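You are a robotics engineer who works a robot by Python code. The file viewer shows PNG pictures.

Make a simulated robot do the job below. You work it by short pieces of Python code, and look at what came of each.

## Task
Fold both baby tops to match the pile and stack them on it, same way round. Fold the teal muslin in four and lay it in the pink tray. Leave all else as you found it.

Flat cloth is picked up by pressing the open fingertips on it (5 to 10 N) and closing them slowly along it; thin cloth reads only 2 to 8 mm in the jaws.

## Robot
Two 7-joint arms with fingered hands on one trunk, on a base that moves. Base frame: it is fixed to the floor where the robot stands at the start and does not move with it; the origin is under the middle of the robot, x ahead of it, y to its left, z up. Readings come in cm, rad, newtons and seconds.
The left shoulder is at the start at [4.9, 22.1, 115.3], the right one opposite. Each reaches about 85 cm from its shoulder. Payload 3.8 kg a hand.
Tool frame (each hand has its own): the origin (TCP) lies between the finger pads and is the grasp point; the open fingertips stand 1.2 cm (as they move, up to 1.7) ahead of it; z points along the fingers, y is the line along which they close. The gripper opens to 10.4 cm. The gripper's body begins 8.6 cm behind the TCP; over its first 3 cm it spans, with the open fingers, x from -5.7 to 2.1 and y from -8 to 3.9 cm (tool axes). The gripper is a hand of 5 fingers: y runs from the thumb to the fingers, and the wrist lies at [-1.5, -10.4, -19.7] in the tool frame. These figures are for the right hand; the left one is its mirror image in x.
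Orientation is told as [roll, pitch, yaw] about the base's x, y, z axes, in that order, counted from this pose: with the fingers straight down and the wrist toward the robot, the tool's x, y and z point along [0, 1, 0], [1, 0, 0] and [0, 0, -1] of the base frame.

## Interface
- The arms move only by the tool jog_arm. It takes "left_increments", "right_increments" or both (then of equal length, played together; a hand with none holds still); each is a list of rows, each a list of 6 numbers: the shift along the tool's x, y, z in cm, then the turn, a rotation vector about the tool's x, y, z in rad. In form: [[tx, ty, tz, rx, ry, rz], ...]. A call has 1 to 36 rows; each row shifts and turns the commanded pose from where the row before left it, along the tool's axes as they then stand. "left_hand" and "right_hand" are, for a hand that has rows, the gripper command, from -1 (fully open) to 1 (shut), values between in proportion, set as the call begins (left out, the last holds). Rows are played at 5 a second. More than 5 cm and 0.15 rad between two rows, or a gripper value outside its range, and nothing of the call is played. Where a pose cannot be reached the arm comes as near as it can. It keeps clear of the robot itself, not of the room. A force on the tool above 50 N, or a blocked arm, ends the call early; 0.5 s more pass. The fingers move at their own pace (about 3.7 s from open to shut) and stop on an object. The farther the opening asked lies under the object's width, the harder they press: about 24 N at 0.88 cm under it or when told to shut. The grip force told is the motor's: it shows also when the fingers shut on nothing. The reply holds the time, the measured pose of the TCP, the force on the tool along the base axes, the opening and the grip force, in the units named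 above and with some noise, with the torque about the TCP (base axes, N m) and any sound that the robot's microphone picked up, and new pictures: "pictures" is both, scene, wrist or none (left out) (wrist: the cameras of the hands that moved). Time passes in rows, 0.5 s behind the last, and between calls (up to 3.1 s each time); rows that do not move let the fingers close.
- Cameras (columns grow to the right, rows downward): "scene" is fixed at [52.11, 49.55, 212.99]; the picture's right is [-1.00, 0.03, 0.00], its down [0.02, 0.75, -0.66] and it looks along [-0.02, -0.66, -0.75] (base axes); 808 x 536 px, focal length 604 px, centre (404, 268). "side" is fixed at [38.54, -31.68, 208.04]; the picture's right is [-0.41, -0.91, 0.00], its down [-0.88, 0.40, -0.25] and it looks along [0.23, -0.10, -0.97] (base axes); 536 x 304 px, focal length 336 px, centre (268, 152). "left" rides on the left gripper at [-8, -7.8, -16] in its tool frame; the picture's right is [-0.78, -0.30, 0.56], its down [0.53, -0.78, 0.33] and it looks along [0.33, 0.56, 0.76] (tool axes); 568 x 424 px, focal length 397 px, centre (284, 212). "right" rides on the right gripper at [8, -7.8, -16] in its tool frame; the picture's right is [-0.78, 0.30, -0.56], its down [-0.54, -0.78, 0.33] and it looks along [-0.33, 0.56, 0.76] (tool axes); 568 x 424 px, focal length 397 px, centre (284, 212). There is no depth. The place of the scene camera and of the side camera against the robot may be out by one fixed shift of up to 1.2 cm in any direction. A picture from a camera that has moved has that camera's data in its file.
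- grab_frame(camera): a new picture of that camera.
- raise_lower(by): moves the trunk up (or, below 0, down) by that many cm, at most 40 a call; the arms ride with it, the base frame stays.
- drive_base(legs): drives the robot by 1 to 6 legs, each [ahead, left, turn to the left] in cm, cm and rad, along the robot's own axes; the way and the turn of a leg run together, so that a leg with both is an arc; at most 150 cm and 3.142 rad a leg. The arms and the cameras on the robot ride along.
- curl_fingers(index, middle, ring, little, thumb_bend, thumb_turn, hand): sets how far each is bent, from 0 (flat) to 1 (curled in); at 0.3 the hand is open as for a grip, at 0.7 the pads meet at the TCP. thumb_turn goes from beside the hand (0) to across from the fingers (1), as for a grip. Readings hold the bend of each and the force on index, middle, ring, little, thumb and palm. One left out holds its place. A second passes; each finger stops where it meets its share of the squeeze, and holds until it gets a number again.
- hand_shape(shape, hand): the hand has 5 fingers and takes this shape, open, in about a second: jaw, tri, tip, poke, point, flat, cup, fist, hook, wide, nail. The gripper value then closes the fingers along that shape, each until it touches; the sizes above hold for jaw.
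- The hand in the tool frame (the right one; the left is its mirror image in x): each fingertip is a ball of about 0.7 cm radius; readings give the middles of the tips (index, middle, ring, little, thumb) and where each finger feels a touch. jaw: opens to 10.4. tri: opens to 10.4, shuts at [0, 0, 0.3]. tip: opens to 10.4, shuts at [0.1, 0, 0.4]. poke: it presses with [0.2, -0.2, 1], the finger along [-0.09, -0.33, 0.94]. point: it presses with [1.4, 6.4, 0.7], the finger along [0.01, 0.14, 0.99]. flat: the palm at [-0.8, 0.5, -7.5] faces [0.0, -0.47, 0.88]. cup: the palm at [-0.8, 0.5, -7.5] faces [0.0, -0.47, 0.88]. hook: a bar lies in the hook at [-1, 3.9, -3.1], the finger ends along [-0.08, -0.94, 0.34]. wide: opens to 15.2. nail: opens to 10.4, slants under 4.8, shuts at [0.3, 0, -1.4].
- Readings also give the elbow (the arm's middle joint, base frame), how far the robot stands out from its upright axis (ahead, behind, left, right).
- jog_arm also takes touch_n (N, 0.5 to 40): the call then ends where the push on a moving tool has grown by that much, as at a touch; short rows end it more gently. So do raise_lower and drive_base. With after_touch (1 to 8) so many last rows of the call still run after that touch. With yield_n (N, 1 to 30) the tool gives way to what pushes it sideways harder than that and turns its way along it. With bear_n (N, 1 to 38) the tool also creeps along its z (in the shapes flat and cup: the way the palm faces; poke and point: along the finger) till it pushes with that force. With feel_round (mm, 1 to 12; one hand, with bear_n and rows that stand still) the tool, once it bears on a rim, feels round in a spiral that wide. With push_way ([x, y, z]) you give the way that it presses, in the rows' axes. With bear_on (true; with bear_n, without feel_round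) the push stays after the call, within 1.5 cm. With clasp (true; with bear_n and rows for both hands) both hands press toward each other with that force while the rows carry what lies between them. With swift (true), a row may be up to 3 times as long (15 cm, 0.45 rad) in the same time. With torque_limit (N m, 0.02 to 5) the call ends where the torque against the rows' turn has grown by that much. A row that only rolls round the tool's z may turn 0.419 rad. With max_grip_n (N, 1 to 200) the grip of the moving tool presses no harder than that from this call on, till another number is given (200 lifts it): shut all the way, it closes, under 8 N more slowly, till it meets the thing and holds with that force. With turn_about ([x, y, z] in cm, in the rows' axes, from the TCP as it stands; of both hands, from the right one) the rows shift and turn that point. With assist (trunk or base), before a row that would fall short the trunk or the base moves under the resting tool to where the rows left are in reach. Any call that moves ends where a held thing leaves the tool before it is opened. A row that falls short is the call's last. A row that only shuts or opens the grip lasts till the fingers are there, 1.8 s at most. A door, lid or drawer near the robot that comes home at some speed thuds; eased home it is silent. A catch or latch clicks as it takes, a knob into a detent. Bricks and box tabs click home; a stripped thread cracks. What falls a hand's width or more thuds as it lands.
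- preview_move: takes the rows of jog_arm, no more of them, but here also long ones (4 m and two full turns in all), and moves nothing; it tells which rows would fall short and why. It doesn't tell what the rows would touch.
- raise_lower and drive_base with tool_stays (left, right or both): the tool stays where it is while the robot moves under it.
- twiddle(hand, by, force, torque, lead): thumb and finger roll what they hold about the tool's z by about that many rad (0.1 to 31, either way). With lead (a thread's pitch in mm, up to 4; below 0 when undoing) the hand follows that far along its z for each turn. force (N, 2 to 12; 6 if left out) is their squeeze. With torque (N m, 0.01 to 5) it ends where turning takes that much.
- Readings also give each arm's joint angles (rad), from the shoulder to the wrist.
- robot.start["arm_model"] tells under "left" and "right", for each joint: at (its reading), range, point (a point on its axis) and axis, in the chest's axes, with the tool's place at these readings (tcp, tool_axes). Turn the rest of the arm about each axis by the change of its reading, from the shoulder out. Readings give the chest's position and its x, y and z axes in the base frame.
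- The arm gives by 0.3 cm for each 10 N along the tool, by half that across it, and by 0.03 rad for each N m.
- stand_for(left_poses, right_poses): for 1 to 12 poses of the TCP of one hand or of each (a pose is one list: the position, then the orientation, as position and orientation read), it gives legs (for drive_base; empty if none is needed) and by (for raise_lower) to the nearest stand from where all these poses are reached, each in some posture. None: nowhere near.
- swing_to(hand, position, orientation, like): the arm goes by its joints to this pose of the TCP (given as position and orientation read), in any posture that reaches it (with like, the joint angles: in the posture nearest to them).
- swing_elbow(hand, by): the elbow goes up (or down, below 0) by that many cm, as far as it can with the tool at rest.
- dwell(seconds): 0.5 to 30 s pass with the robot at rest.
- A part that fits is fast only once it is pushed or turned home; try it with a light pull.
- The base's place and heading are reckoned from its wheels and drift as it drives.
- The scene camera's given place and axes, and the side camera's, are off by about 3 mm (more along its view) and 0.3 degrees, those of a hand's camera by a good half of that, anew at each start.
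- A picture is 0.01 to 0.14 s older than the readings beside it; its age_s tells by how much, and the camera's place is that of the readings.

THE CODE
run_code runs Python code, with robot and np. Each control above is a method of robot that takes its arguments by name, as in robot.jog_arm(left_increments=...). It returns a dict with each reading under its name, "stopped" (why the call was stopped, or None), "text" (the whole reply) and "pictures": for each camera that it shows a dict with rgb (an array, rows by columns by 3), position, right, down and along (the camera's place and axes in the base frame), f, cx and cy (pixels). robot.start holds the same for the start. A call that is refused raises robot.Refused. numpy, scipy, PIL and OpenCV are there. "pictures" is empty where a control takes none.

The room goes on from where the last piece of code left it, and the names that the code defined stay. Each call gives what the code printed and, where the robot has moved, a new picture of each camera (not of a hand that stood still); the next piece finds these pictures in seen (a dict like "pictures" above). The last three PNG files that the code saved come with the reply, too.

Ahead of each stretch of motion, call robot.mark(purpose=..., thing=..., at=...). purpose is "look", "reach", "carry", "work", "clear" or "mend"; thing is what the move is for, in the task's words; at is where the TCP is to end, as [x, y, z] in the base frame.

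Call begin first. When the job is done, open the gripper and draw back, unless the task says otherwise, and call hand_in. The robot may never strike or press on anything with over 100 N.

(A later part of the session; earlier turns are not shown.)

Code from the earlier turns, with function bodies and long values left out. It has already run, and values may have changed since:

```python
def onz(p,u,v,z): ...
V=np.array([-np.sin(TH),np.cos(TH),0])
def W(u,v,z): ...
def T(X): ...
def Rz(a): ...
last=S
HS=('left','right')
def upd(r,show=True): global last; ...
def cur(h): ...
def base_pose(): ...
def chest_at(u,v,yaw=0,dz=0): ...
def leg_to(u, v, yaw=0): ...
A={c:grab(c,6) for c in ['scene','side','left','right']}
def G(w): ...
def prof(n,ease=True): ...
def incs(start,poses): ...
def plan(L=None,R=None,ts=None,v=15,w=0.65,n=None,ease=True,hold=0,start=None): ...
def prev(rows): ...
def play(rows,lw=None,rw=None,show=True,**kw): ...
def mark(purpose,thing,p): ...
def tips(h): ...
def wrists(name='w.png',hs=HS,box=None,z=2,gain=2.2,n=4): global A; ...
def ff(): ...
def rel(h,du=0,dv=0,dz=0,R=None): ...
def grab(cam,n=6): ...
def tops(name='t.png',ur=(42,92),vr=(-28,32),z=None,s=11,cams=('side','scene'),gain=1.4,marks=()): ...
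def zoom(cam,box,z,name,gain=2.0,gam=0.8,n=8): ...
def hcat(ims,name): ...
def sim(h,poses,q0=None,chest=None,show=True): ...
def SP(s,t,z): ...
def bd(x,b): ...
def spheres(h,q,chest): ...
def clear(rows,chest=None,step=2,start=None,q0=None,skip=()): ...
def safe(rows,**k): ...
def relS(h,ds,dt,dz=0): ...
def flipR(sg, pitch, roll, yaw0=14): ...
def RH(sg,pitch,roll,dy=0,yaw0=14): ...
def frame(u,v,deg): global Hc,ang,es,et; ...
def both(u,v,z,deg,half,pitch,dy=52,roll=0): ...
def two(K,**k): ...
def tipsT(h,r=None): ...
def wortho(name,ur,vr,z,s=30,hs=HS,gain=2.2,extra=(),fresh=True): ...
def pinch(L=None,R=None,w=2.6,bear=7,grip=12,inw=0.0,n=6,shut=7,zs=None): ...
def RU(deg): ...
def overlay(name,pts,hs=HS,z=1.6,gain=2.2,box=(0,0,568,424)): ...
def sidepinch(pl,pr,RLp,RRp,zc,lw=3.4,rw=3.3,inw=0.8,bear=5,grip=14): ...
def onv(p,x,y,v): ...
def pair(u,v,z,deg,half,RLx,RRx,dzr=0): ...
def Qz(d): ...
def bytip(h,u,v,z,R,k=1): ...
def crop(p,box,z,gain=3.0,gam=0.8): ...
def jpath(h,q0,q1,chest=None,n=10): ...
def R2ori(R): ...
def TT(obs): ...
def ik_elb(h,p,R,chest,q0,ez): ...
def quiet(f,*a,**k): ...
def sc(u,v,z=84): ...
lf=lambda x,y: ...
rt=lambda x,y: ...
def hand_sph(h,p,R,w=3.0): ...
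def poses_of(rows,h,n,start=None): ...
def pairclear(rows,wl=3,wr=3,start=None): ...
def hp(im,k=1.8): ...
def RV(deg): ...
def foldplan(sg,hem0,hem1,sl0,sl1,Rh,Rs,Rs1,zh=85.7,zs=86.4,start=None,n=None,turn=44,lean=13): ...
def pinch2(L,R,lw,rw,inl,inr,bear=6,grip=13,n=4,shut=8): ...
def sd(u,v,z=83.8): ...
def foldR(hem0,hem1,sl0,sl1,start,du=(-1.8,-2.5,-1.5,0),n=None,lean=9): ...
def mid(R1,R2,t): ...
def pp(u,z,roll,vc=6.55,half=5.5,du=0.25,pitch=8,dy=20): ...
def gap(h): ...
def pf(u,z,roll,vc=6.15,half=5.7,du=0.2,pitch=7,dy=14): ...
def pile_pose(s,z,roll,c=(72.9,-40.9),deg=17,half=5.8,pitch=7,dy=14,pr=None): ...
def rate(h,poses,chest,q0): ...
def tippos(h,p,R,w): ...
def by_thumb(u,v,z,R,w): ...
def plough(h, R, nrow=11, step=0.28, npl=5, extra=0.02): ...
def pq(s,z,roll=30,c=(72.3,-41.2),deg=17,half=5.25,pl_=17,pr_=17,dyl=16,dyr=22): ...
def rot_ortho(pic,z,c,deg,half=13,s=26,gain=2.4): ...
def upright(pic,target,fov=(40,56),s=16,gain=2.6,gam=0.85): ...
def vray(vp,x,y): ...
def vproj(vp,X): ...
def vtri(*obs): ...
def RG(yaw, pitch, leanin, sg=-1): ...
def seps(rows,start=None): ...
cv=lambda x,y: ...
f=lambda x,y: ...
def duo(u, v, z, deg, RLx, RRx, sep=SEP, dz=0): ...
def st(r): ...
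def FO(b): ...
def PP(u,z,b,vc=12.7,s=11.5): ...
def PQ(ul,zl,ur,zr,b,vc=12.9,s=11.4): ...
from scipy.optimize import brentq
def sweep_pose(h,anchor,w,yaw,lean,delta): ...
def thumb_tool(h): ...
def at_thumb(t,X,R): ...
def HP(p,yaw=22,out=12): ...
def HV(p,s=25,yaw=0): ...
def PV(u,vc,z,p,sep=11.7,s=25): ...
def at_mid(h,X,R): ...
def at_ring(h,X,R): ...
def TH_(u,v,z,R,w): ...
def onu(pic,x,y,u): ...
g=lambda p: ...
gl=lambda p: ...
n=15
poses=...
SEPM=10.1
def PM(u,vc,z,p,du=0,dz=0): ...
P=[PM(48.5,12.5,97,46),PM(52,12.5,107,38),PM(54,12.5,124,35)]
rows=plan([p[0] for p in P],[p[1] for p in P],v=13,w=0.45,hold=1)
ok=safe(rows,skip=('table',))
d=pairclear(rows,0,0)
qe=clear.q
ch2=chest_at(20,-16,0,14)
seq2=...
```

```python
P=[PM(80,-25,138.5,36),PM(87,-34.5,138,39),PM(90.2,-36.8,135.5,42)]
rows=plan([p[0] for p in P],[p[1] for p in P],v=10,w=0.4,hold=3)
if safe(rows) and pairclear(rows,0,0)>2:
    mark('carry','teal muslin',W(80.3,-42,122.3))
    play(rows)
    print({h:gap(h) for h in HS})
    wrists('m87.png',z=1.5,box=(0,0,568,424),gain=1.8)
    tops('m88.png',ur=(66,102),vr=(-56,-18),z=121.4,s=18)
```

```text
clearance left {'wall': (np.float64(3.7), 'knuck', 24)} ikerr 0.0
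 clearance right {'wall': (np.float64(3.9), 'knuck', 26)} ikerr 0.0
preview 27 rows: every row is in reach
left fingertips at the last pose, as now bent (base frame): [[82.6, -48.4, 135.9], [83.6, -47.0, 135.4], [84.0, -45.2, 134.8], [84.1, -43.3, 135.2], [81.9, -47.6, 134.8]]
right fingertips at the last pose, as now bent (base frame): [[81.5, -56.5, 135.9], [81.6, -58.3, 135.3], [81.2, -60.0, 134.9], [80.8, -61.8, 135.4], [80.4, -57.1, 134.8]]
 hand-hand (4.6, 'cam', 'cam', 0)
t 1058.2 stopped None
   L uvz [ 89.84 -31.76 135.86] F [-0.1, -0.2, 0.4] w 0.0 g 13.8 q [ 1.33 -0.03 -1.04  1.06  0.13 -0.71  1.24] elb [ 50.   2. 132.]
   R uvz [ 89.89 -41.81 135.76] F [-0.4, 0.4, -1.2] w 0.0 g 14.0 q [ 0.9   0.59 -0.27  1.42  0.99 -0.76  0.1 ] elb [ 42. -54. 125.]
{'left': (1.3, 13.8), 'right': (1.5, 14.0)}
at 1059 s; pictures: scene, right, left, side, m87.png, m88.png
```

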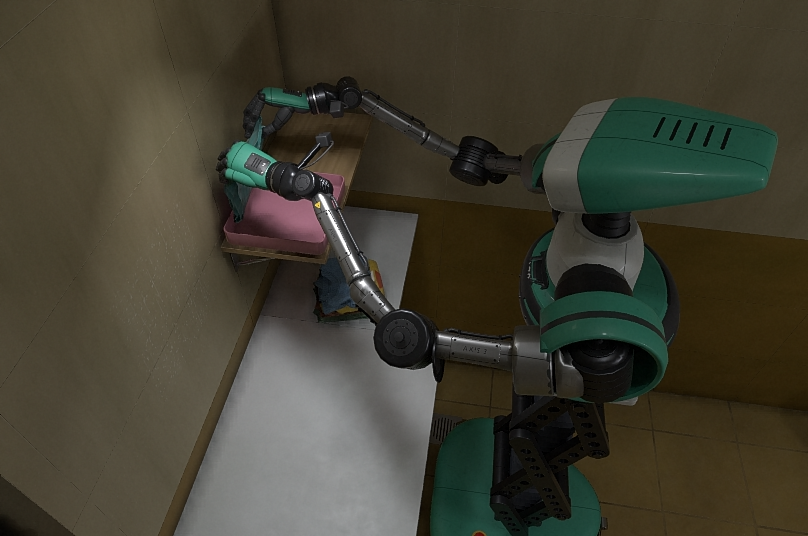

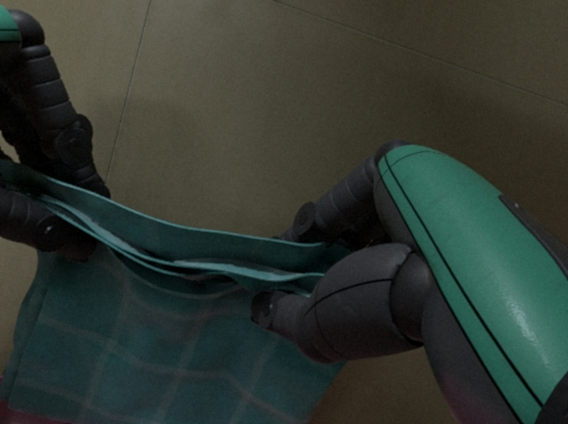

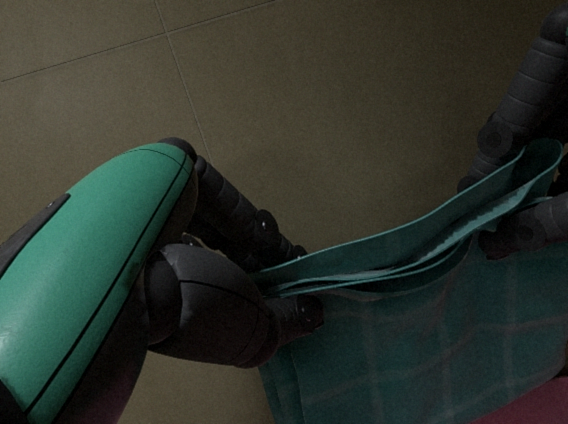

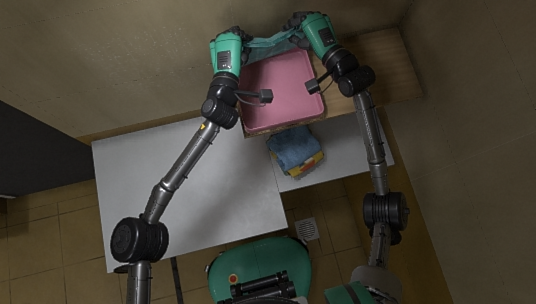

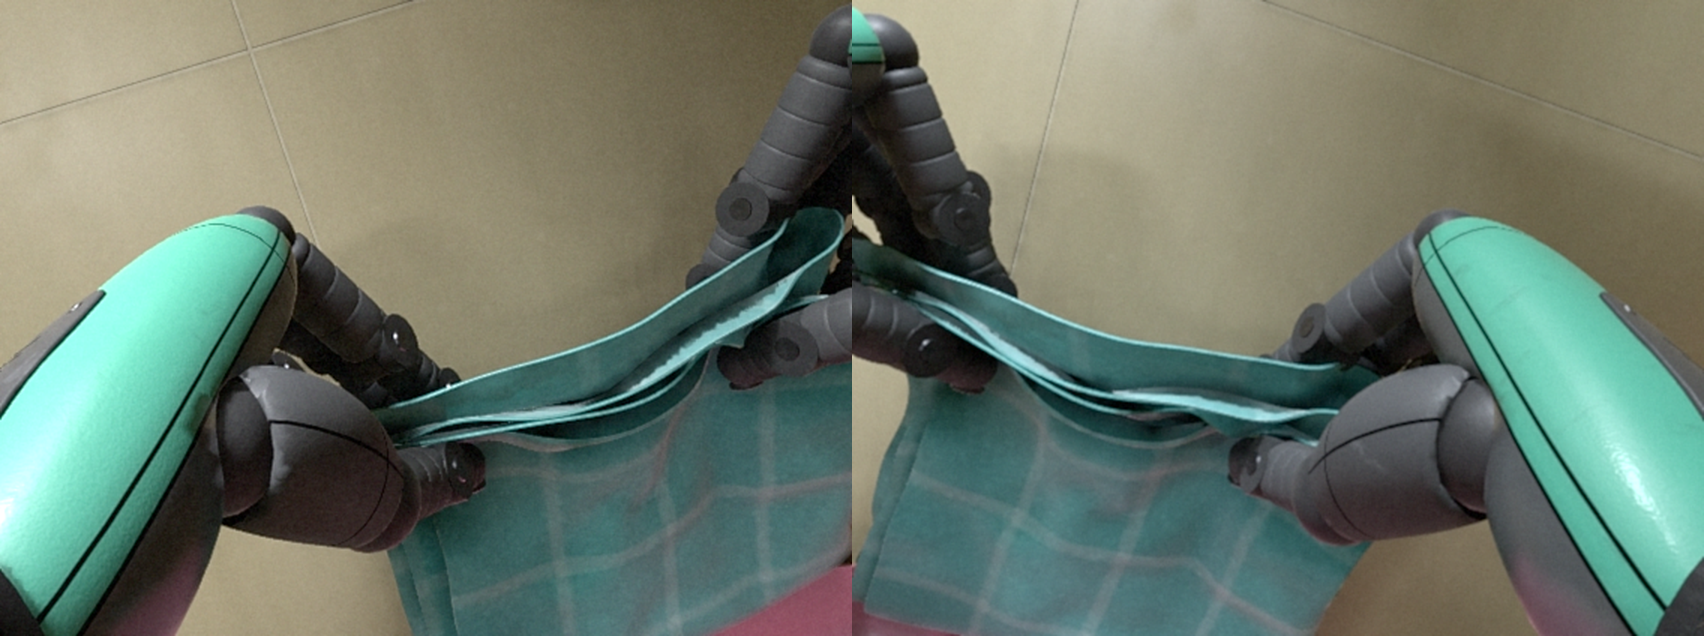

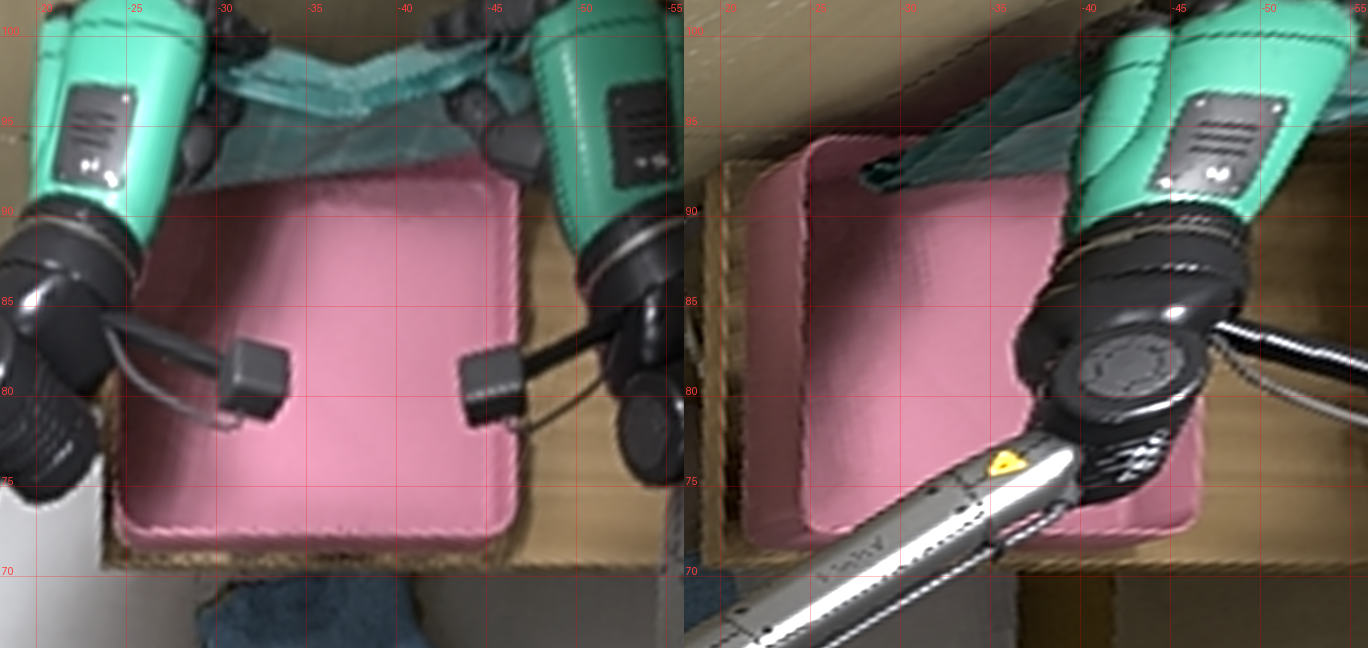

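```python
P=[PM(89.9,-36.8,132.0,42,du=0.6),PM(87.3,-36.8,129.6,41,du=0.7),PM(83.8,-36.8,126.6,40,du=0.6),PM(80.9,-36.8,123.3,38,du=0.5)]
rows=plan([p[0] for p in P],[p[1] for p in P],v=6,w=0.4,hold=2)
if safe(rows) and pairclear(rows,0,0)>2:
    mark('carry','teal muslin',P[-1][1][0])
    play(rows)
    print({h:gap(h) for h in HS})
    wrists('m89.png',z=1.5,box=(0,0,568,424),gain=1.8)
    tops('m90.png',ur=(66,102),vr=(-56,-18),z=118.6,s=18)
```

```text
clearance left {'tray': (np.float64(1.4), 'thumb', 21), 'wall': (np.float64(3.7), 'knuck', 4)} ikerr 0.0
 clearance right {'tray': (np.float64(1.4), 'thumb', 20)} ikerr 0.0
preview 22 rows: every row is in reach
left fingertips at the last pose, as now bent (base frame): [[74.0, -46.8, 123.3], [75.0, -45.4, 122.7], [75.4, -43.6, 122.2], [75.5, -41.7, 122.6], [73.3, -46.0, 122.3]]
right fingertips at the last pose, as now bent (base frame): [[72.3, -54.9, 123.5], [72.4, -56.7, 122.8], [72.1, -58.4, 122.4], [71.6, -60.2, 122.9], [71.2, -55.5, 122.4]]
 hand-hand (4.6, 'cam', 'cam', 0)
t 1063.0 stopped None
   L uvz [ 81.15 -31.74 123.23] F [-0.1, -0.2, 0.5] w 0.0 g 14.3 q [ 1.    0.12 -1.12  1.48 -0.12 -0.88  1.42] elb [ 47.   7. 123.]
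   R uvz [ 80.67 -41.87 123.33] F [-0.1, 0.0, -1.1] w 0.0 g 13.8 q [ 0.35  0.73 -0.11  1.81  0.95 -0.65  0.22] elb [ 32. -58. 118.]
{'left': (1.3, 14.3), 'right': (1.5, 13.8)}
at 1065 s; pictures: scene, right, left, side, m89.png, m90.png
```

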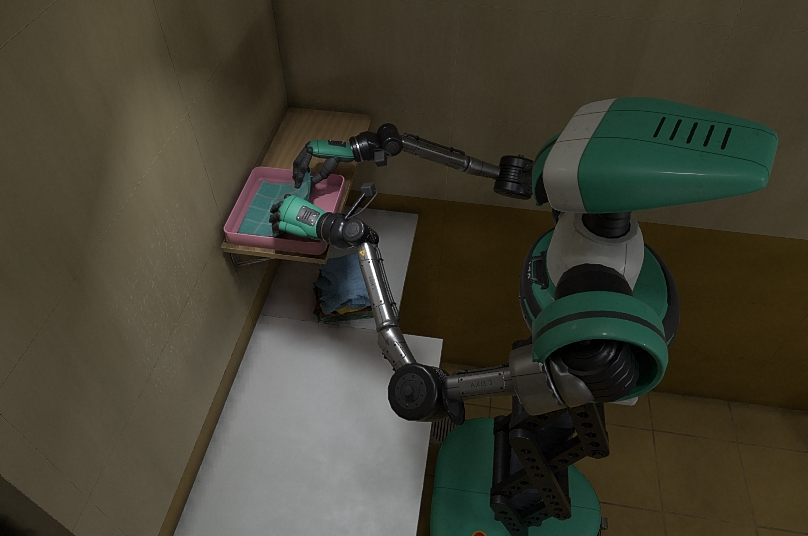

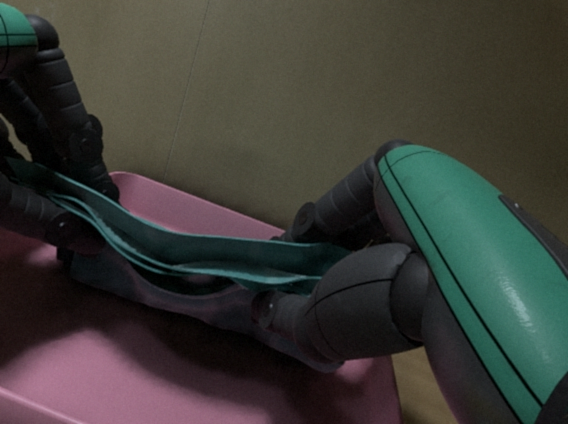

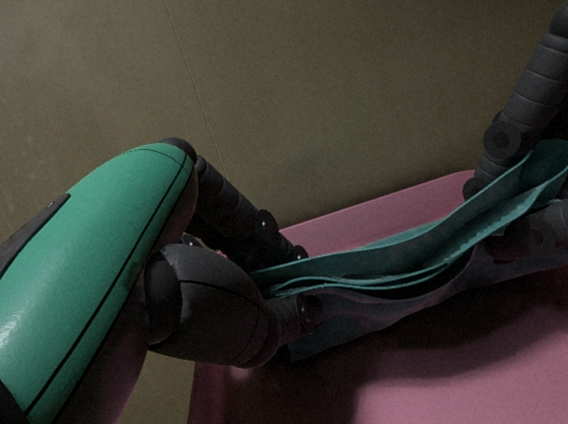

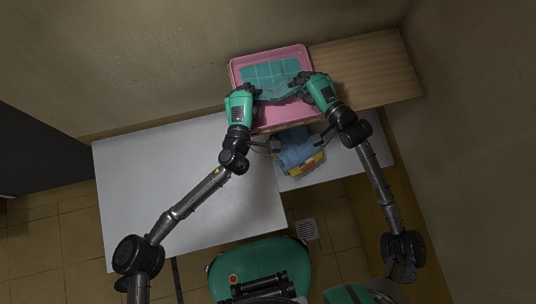

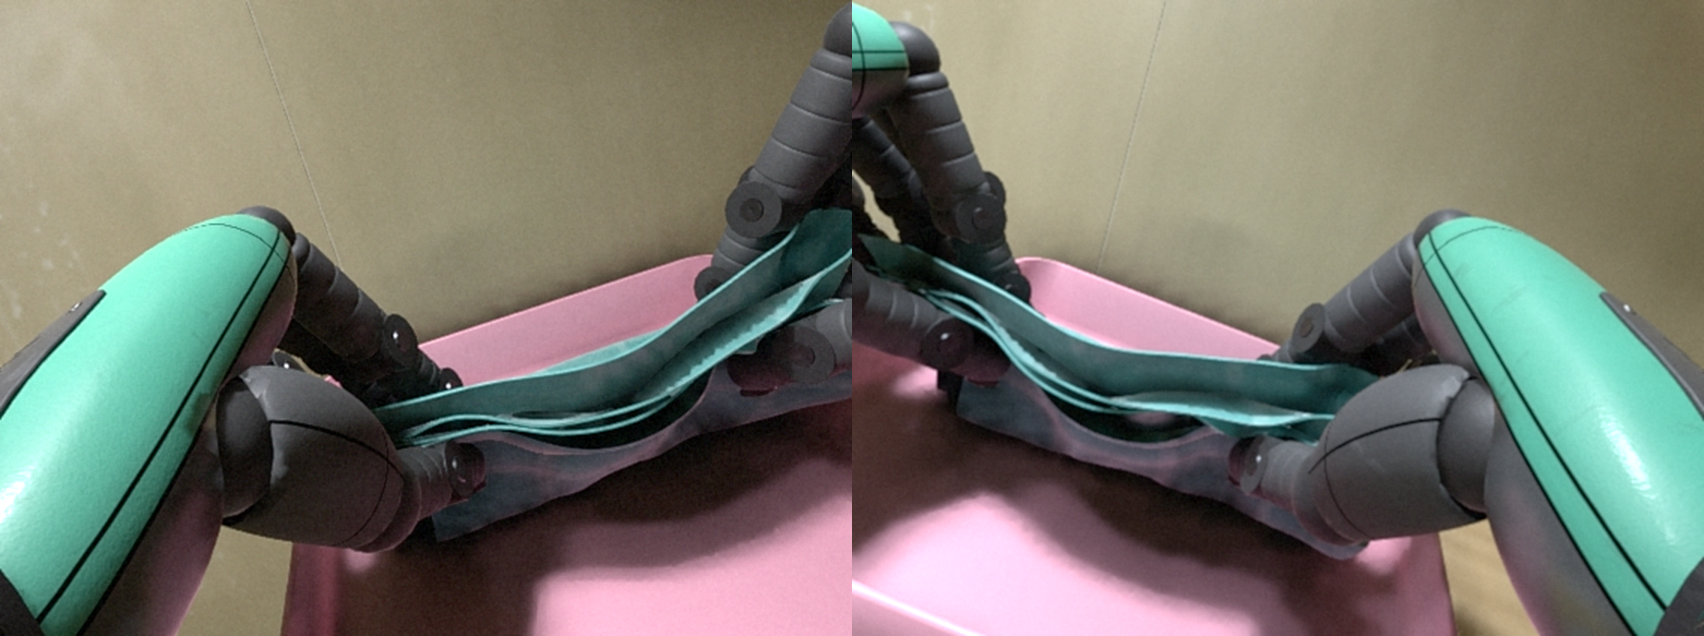

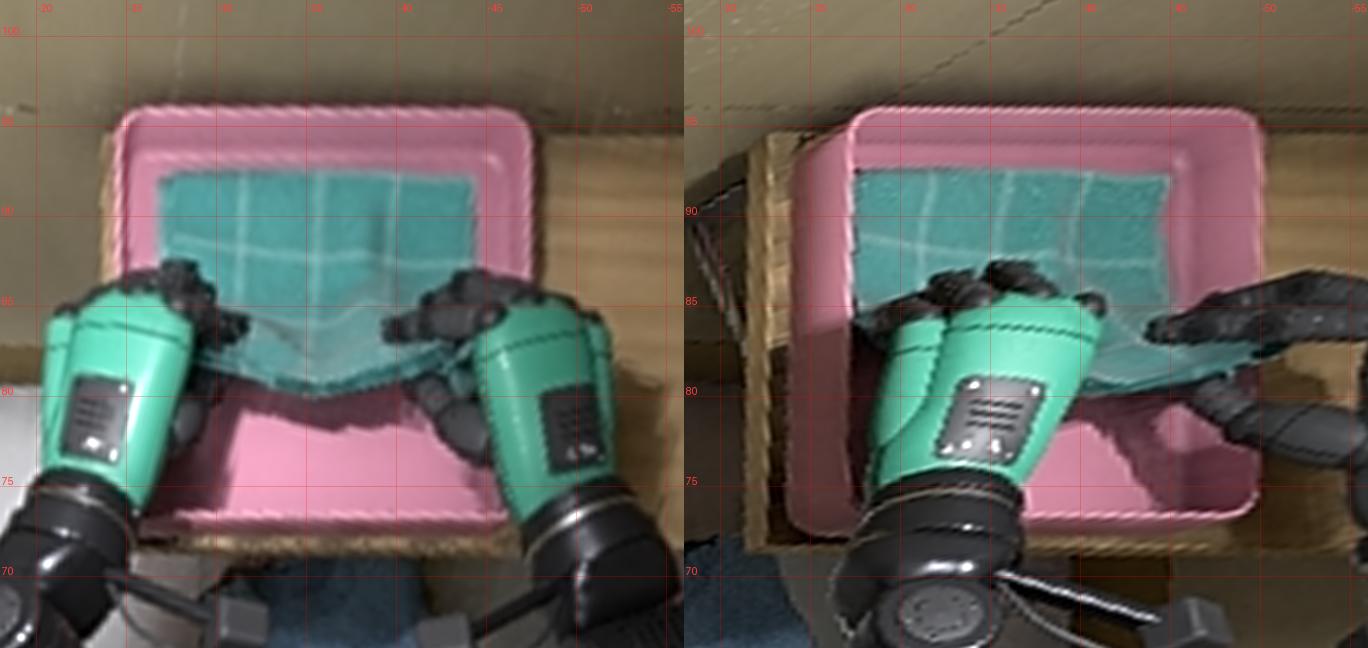

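```python
P0=PM(80.2,-36.8,123.1,36,du=0.3)
rows0=plan([P0[0]],[P0[1]],n=3)
def opened(p,d): return (p[0]+p[1][:,1]*d,p[1])
s0={'left':P0[0],'right':P0[1]}
rows1={h:incs(s0[h],[opened(s0[h],min(1.5,0.28*(i+1))) for i in range(6)]) for h in HS}
s1={h:opened(s0[h],1.5) for h in HS}
P=[PM(78.5,-36.8,124.7,36),PM(75.0,-36.8,126.0,36),PM(70.5,-36.8,128.5,36)]
rows2=plan([(p[0][0]+V*k,p[0][1]) for p,k in zip(P,(0.1,0.4,1.0))],[(p[1][0]-V*k,p[1][1]) for p,k in zip(P,(0.1,0.4,1.0))],v=6,start=s1,hold=1)
rows={h:rows0[h]+rows1[h]+rows2[h] for h in HS}
if safe(rows) and pairclear(rows,3,3)>2:
    play(rows0,show=False)
    mark('clear','teal muslin',P[-1][1][0])
    play({h:rows1[h]+rows2[h] for h in HS},lw=3.0,rw=3.0)
    wrists('m91.png',z=1.5,box=(0,0,568,424),gain=1.8)
    tops('m92.png',ur=(66,102),vr=(-56,-18),z=118.6,s=18)
```

```text
clearance left {'tray': (np.float64(1.3), 'thumb', 0)} ikerr 0.0
 clearance right {'tray': (np.float64(1.5), 'thumb', 2)} ikerr 0.0
preview 27 rows: every row is in reach
left fingertips at the last pose, as now bent (base frame): [[63.7, -43.9, 128.6], [64.7, -42.5, 128.0], [65.1, -40.7, 127.5], [65.2, -38.8, 127.9], [63.0, -43.1, 127.6]]
right fingertips at the last pose, as now bent (base frame): [[62.2, -54.0, 128.7], [62.3, -55.8, 128.0], [61.9, -57.5, 127.6], [61.4, -59.3, 128.0], [61.0, -54.6, 127.6]]
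 hand-hand (4.7, 'cam', 'cam', 0)
t 1072.0 stopped None
   L uvz [ 70.51 -30.77 128.51] F [0.1, -0.5, 0.4] w 3.1 g 0.0 q [ 0.98  0.2  -1.1   1.92 -0.04 -1.25  1.36] elb [ 46.   9. 123.]
   R uvz [ 70.53 -42.86 128.53] F [-0.2, -0.2, -1.1] w 2.94 g 0.1 q [ 0.04  0.85  0.24  2.2   1.   -0.83  0.4 ] elb [ 25. -61. 119.]
at 1072 s; pictures: scene, right, left, side, m91.png, m92.png
```

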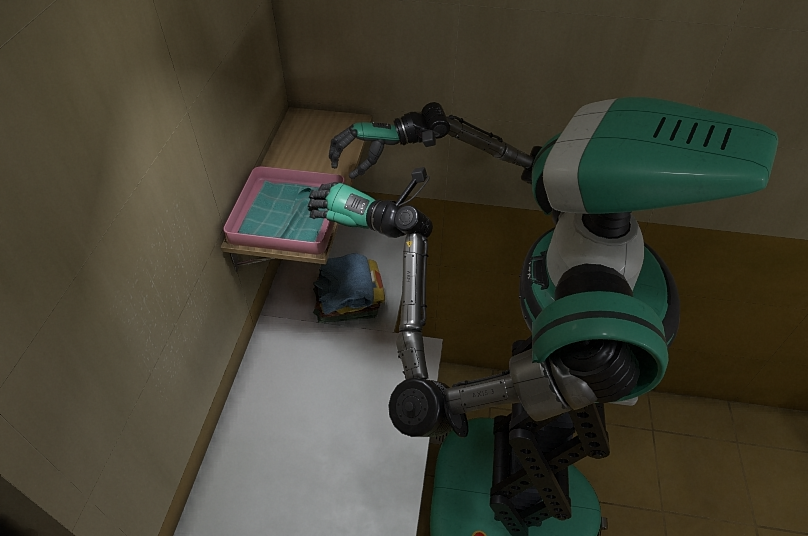

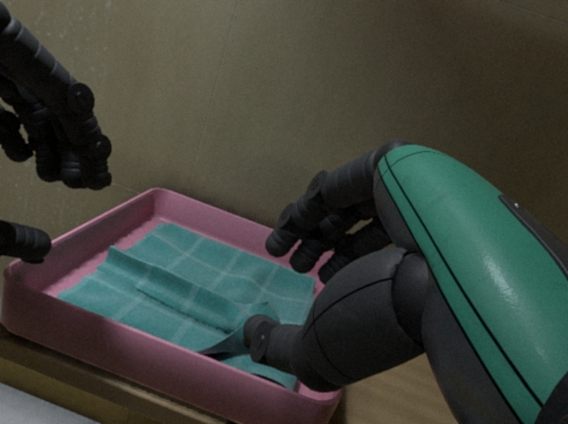

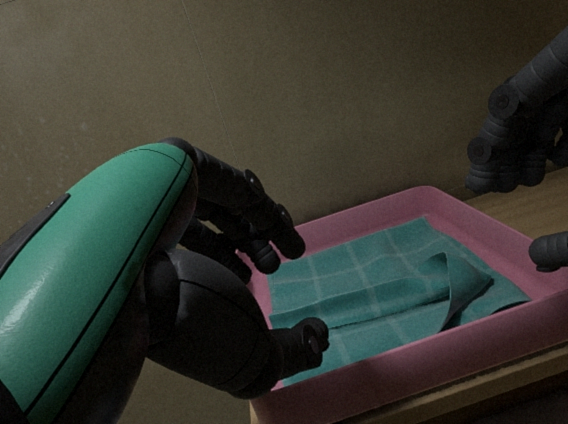

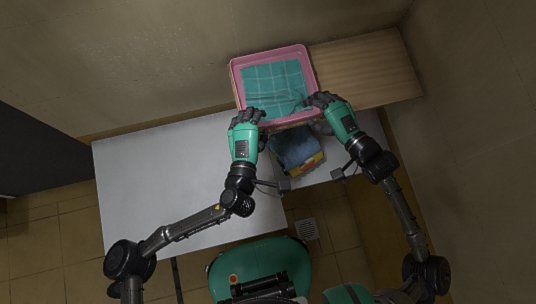

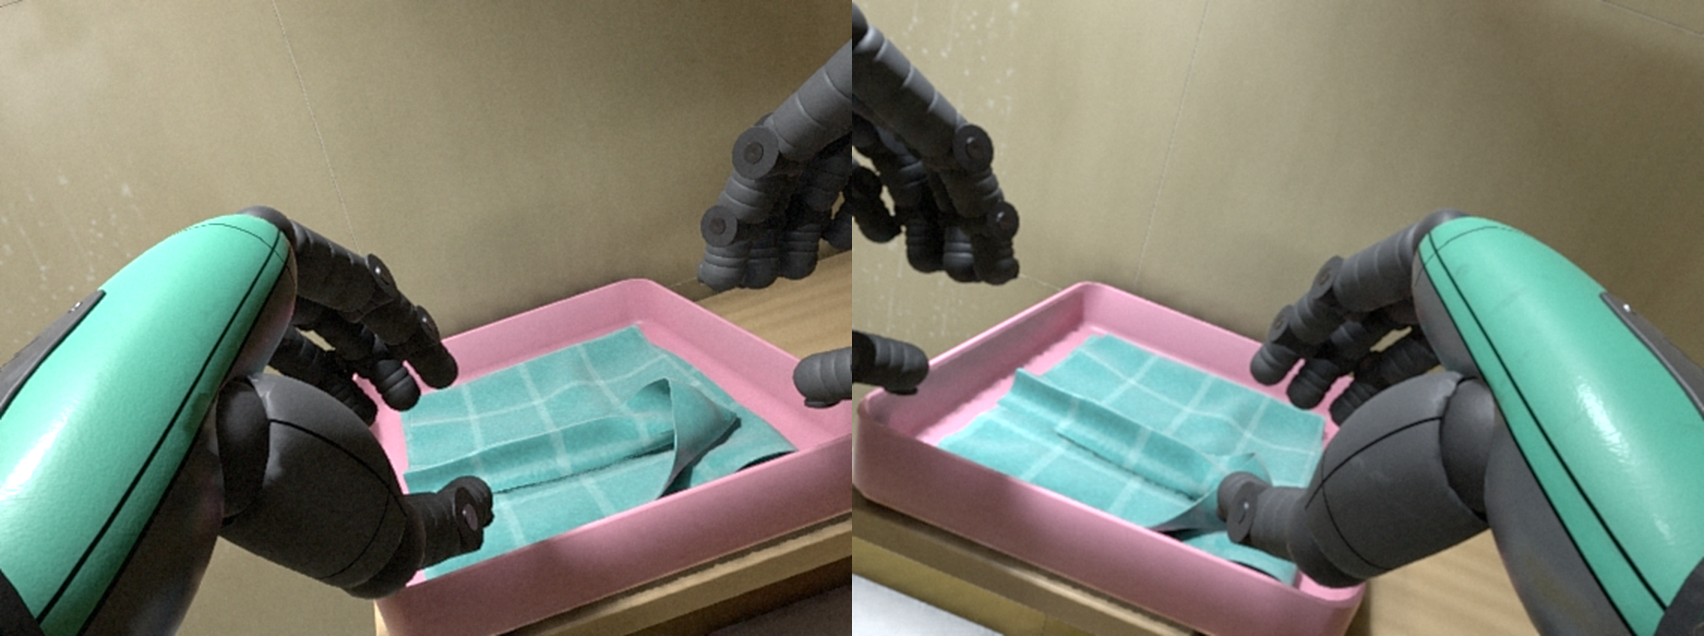

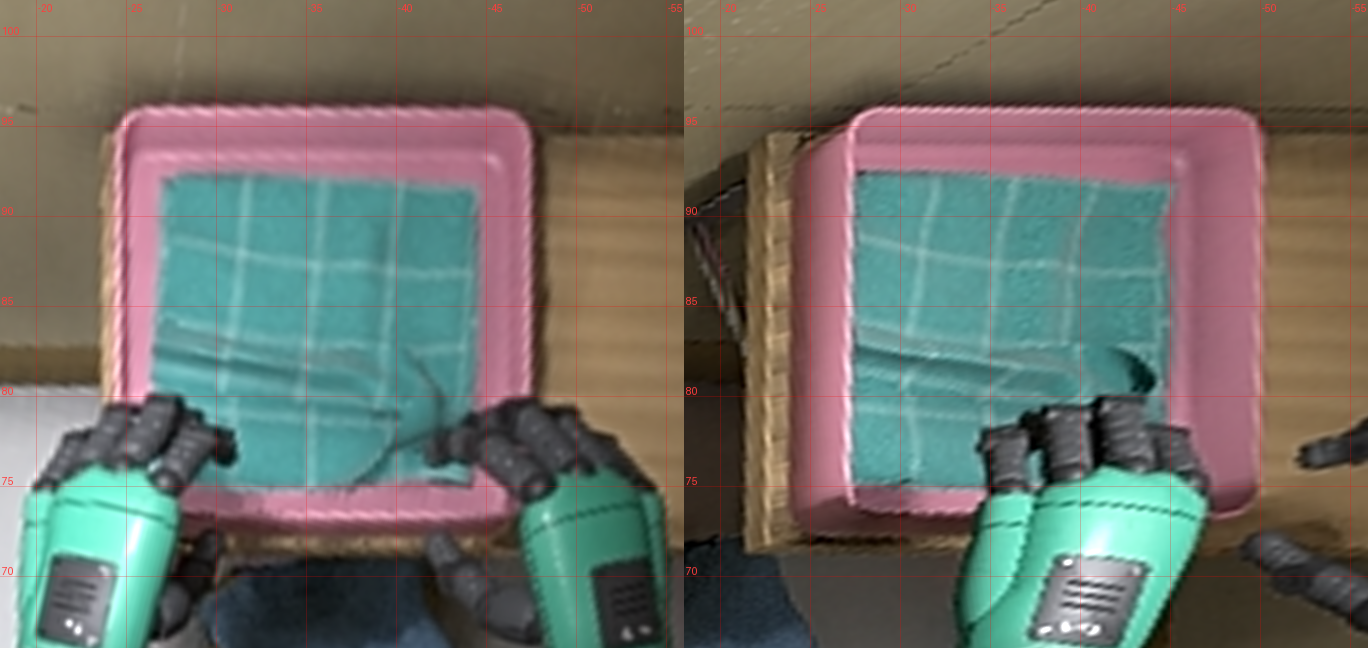

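```python
for h in HS: A[h]=grab(h,8)
wortho('m93.png',(70,97),(-49,-22),118.7,25,HS,1.8)
print('loop apex',TT([(A['left'],668/1.5,379/1.5),(A['right'],(1258-852)/1.5,454/1.5)]))
print('far right corner',onz(A['left'],637/1.5,326/1.5,118.8).round(1),T(onz(A['left'],637/1.5,326/1.5,118.8)))
print('rim FL (right cam)',T(onz(A['right'],(1088-852)/1.5,283/1.5,121.4)),'rim FR (left cam)',T(onz(A['left'],637/1.5,280/1.5,121.4)))
hcat([crop(A['left'],(260,190,560,400),5,2.0,0.85)],'m94.png')
```

```text
loop apex (array([ 80.4, -43.3, 121. ]), [0.09, 0.09])
far right corner [ 81.3 -62.5 118.8] [ 91.2  -46.78 118.8 ]
rim FL (right cam) [ 93.25 -27.74 121.4 ] rim FR (left cam) [ 93.01 -48.2  121.4 ]
at 1072 s; pictures: m93.png, m94.png
```

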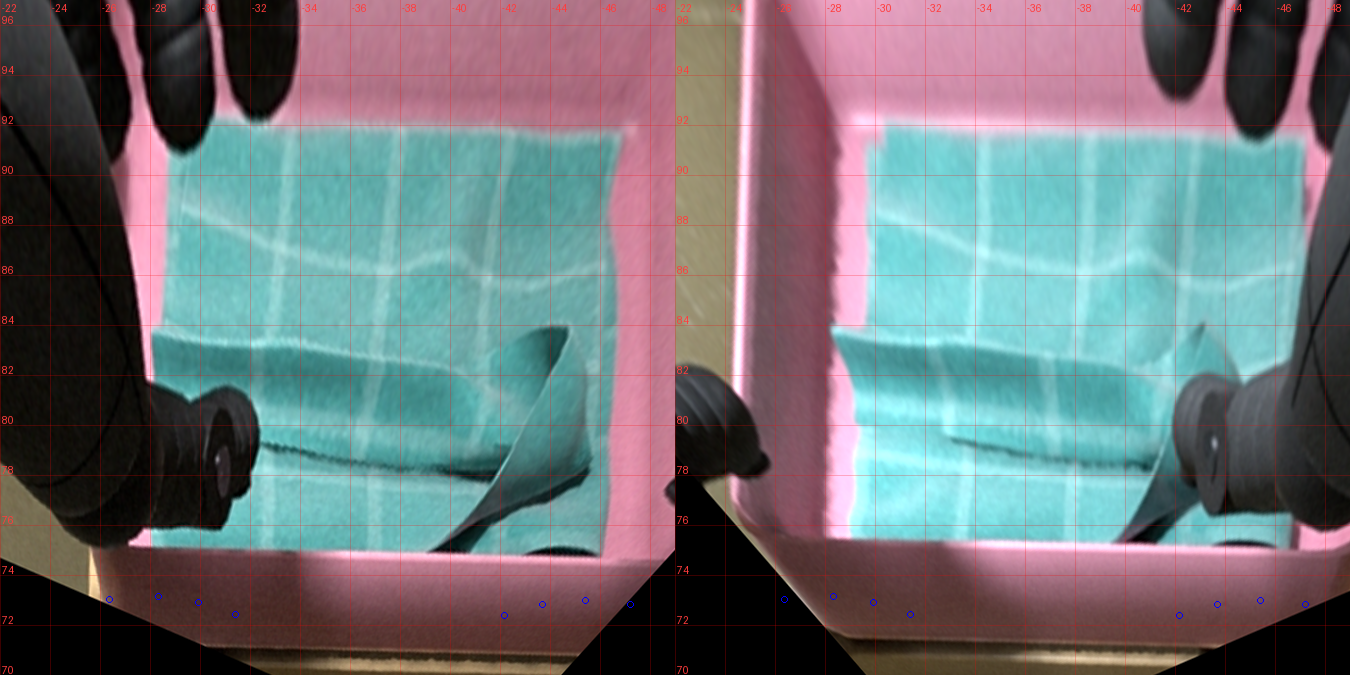

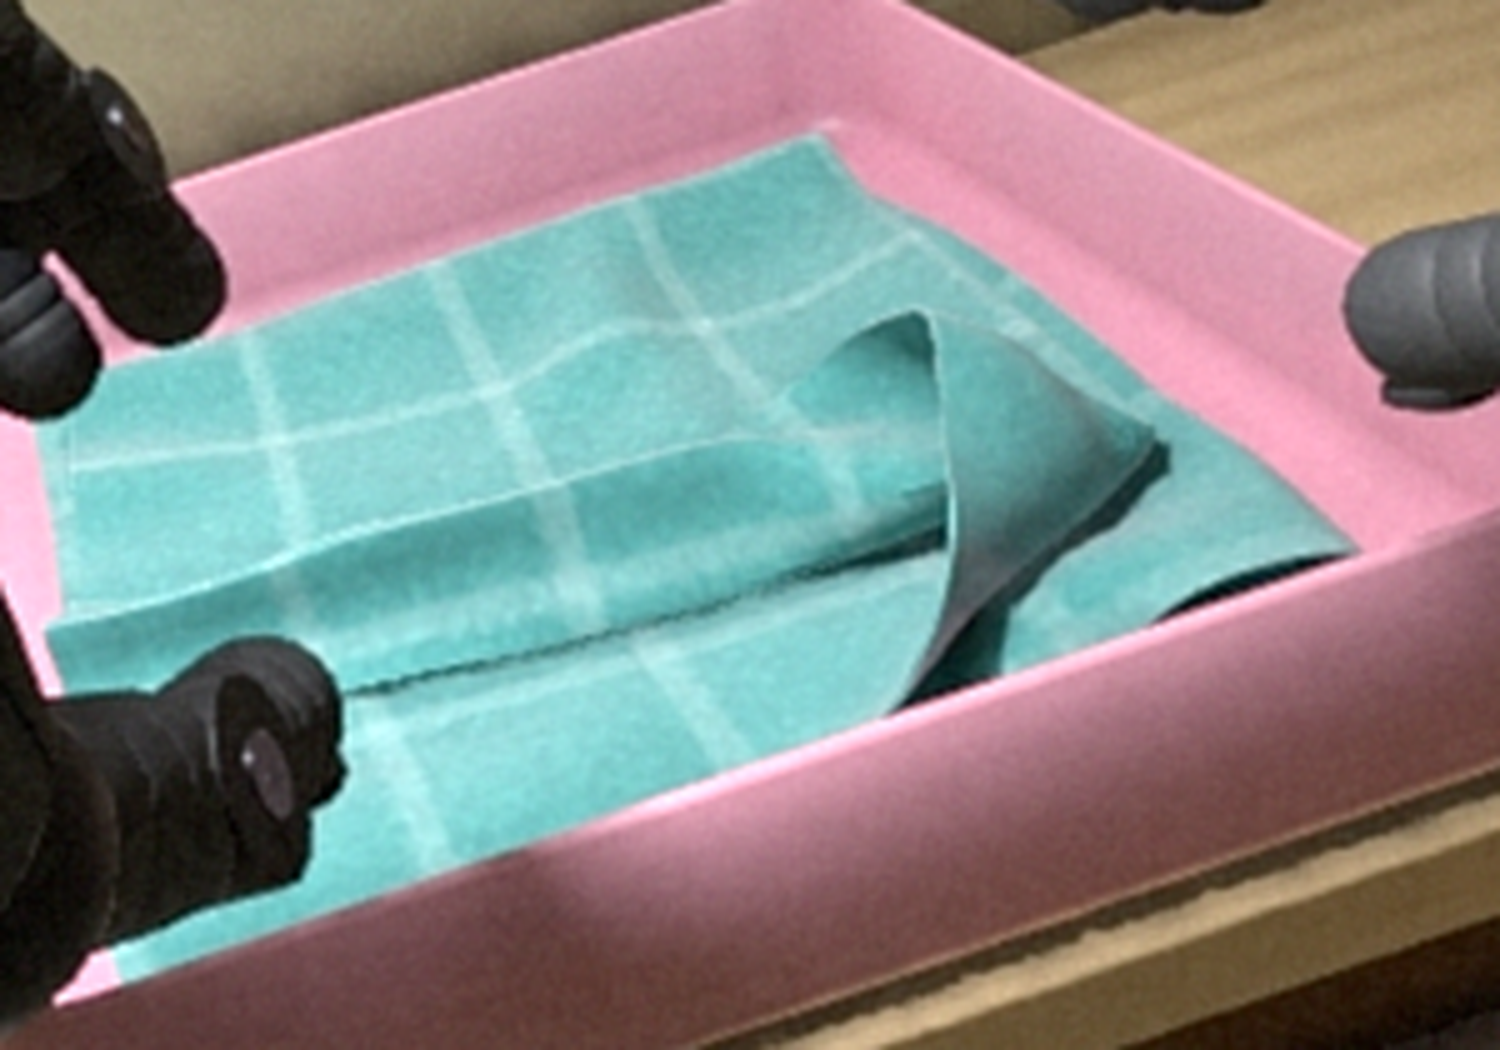

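```python
WALLS={'right':{'front':([71.8,-49.6,117],[72.7,-27,121.5]),'right':([71.8,-49.6,117],[93.8,-48.7,121.5]),'far':([92.9,-49.6,117],[93.8,-27,121.5]),'left':([71.8,-28.1,117],[93.8,-27.2,121.5]),'wall':([94.7,-100,0],[120,36,250])}}
WALLS['left']={k:(np.array(a)+[0,0.7,0],np.array(b)+[0,0.7,0]) for k,(a,b) in WALLS['right'].items()}
def traycheck(h,rows,w,start=None):
    m=1 if h=='right' else -1;s=(w+1.4)/2;best={}
    for i,(p,Rr) in enumerate(poses_of(rows,h,len(rows[h]),start)):
        S_=[(n,c,r_) for n,c,r_ in hand_sph(h,p,Rr,w)]+[('ip',p+Rr@np.array([0,-s*0.8-1.2,-2.0]),0.95),('little',p+Rr@np.array([-4.25*m,s+0.2,-1.3]),0.75),('lpip',p+Rr@np.array([-4.4*m,s*0.6+2.6,-4.2]),1.0),('ring',p+Rr@np.array([-2.75*m,s+0.1,0]),0.75)]
        for n,c,r_ in S_:
            for k,b in WALLS[h].items():
                d=bd(T(c),b)-r_
                if d<best.get(k,(9,))[0]: best[k]=(round(float(d),1),n,i)
    print(' tray',h,{k:v for k,v in best.items() if v[0]<2.5});return min(v[0] for v in best.values())
t3=np.array([0,-2.2,0.3])
RLb=RG(-20,4.2,13,-1);RRb=RG(28,14,14,1)
L=[(W(78,-31.5,128),mid(cur('left')[1],RLb,0.5)),at_thumb(t3,W(85.0,-32.4,122.8),mid(cur('left')[1],RLb,0.95)),at_thumb(t3,W(85.3,-32.5,120.0),RLb)]
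R=[(W(78,-42.5,128),mid(cur('right')[1],RRb,0.5)),at_thumb(t3,W(84.4,-42.8,124.0),mid(cur('right')[1],RRb,0.95)),at_thumb(t3,W(84.8,-42.8,120.6),RRb)]
rows1=plan(L,R,v=10,w=0.5,hold=1)
ok=safe(rows1,skip=('tray',));d=pairclear(rows1,3,3);a=[traycheck(h,rows1,3) for h in HS]
RS=[at_thumb(t3,W(84.2,-42.8,119.4),RRb),at_thumb(t3,W(80.5,-43.4,119.7),RRb),at_thumb(t3,W(77.6,-44.0,119.4),RRb),at_thumb(t3,W(75.7,-44.4,119.1),RRb)]
rows2=plan(None,RS,v=4,start={'right':R[-1]},hold=1);traycheck('right',rows2,3,{'right':R[-1]})
if ok and d>2 and min(a)>0.5:
    mark('mend','teal muslin',RS[-1][0])
    play(rows1)
    print([x.round(1) for x in tipsT('left')],[x.round(1) for x in tipsT('right')])
    wrists('m95.png',z=1.5,box=(0,0,568,424),gain=1.8)
    wortho('m96.png',(70,97),(-51,-24),118.7,25,HS,1.8)
```

```text
clearance left {'wall': (np.float64(3.4), 'knuck', 16)} ikerr 1.28
 clearance right {'wall': (np.float64(3.4), 'knuck', 20)} ikerr 0.0
preview 24 rows: left hand would fall short: row 15, 17, 19 (row 15: joint 2 at its end (1 is at the shoulder); short by 0.6 cm and 0.035 rad; no clear posture reaches the last pose from here; it does with the base 10.0 cm ahead and 0.0 to the left; it does with the tool turned by [-0.262, -0.436, 0.122] rad about the base axes; with assist the robot looks for a place from which the rows are in reach)
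left fingertips at the last pose, as now bent (base frame): [[81.6, -50.0, 120.4], [82.4, -48.6, 120.0], [83.4, -47.1, 120.1], [84.4, -45.7, 120.9], [78.0, -47.3, 120.1]]
right fingertips at the last pose, as now bent (base frame): [[79.8, -55.7, 121.6], [80.2, -57.3, 121.2], [80.6, -59.0, 121.2], [81.0, -60.6, 122.0], [75.6, -57.4, 120.5]]
 hand-hand (4.6, 'tip', 'tip', 23)
 tray left {'left': (1.5, 'tip', 19), 'wall': (1.1, 'lpip', 20), 'far': (1.1, 'little', 23)}
 tray right {'wall': (1.9, 'lpip', 22), 'far': (1.6, 'little', 22)}
 tray right {'right': (1.2, 'tip', 27), 'far': (1.6, 'little', 2), 'wall': (2.0, 'lpip', 2), 'front': (1.1, 'th', 25)}
at 1072 s; pictures: scene, side
```

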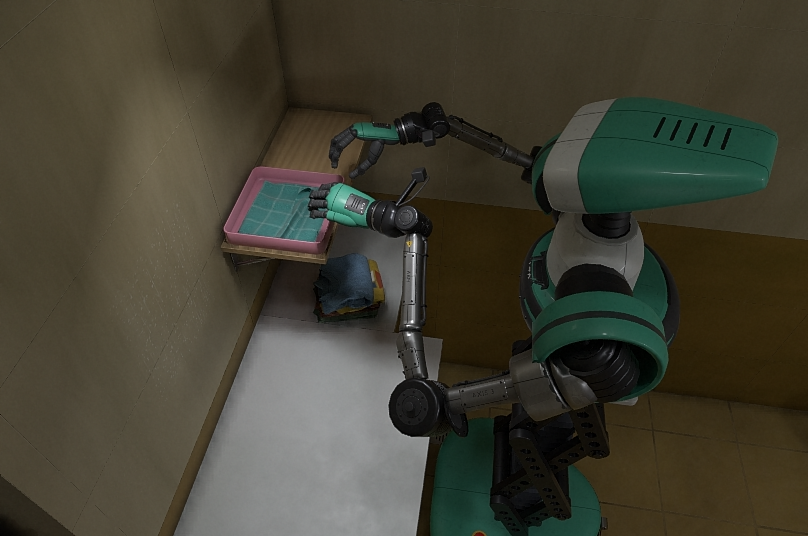

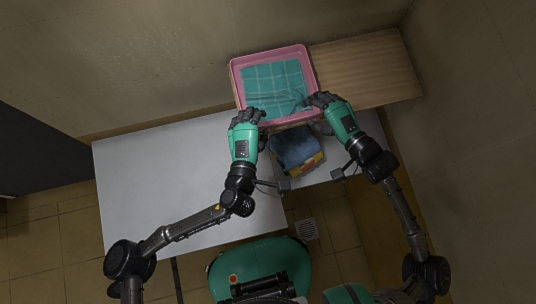

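```python
t1=np.array([0,-1.35,0.3]);rg=np.array([2.72,1.45,0.0])
pL=brentq(lambda p:(HV(p,27)[0]@t1)[2]-(HV(p,27)[0]@rg)[2],5,50);print(pL)
RLb=HV(pL,27)[0]
L=[(W(78,-31.5,127.5),mid(cur('left')[1],RLb,0.5)),at_thumb(t1,W(85.2,-33.6,122.8),mid(cur('left')[1],RLb,0.95)),at_thumb(t1,W(85.5,-33.8,120.0),RLb)]
rows1=plan(L,R,v=10,w=0.5,hold=1)
ok=safe(rows1,skip=('tray',));d=pairclear(rows1,1.3,3);a=[traycheck('left',rows1,1.3),traycheck('right',rows1,3)]
if ok and d>2 and min(a)>0.5:
    mark('mend','teal muslin',RS[-1][0])
    play(rows1,lw=1.3)
    print([x.round(1) for x in tipsT('left')],[x.round(1) for x in tipsT('right')])
    wrists('m95.png',z=1.5,box=(0,0,568,424),gain=1.8)
    wortho('m96.png',(70,97),(-51,-24),118.7,25,HS,1.8)
```

```text
19.062813467071813
 clearance left {} ikerr 0.0
 clearance right {'wall': (np.float64(3.4), 'knuck', 18)} ikerr 0.0
preview 22 rows: every row is in reach
left fingertips at the last pose, as now bent (base frame): [[81.2, -49.8, 121.4], [81.7, -48.4, 120.7], [82.2, -46.7, 120.3], [82.6, -44.9, 120.8], [77.1, -48.5, 119.8]]
right fingertips at the last pose, as now bent (base frame): [[79.8, -55.7, 121.7], [80.2, -57.3, 121.2], [80.6, -59.0, 121.2], [81.0, -60.6, 122.0], [75.6, -57.4, 120.5]]
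 hand-hand (4.5, 'tip', 'tip', 20)
 tray left {'left': (1.0, 'lpip', 20)}
 tray right {'wall': (1.9, 'lpip', 20), 'far': (1.6, 'little', 20)}
t 1076.6 stopped None
   L uvz [ 86.77 -33.64 120.77] F [0.1, -0.4, 0.5] w 1.18 g 0.0 q [ 1.38 -0.04 -1.38  0.94  0.57 -0.74  1.35] elb [ 50.   2. 133.]
   R uvz [ 86.76 -41.97 121.33] F [-0.1, 0.2, -1.1] w 2.94 g 0.1 q [ 1.05  0.57 -0.45  1.03  1.26 -1.18 -0.33] elb [ 45. -53. 128.]
[array([ 88.1, -34.3, 121.1]), array([ 88.3, -32.9, 120.4]), array([ 88.5, -31.1, 120.1]), array([ 88.6, -29.2, 120.6]), array([ 85.5, -33.8, 120.1])] [array([ 88.5, -40.4, 121.6]), array([ 89.3, -41.9, 121.3]), array([ 90. , -43.5, 121.1]), array([ 90.6, -45. , 122. ]), array([ 84.8, -42.8, 120.4])]
at 1077 s; pictures: scene, right, left, side, m95.png, m96.png
```

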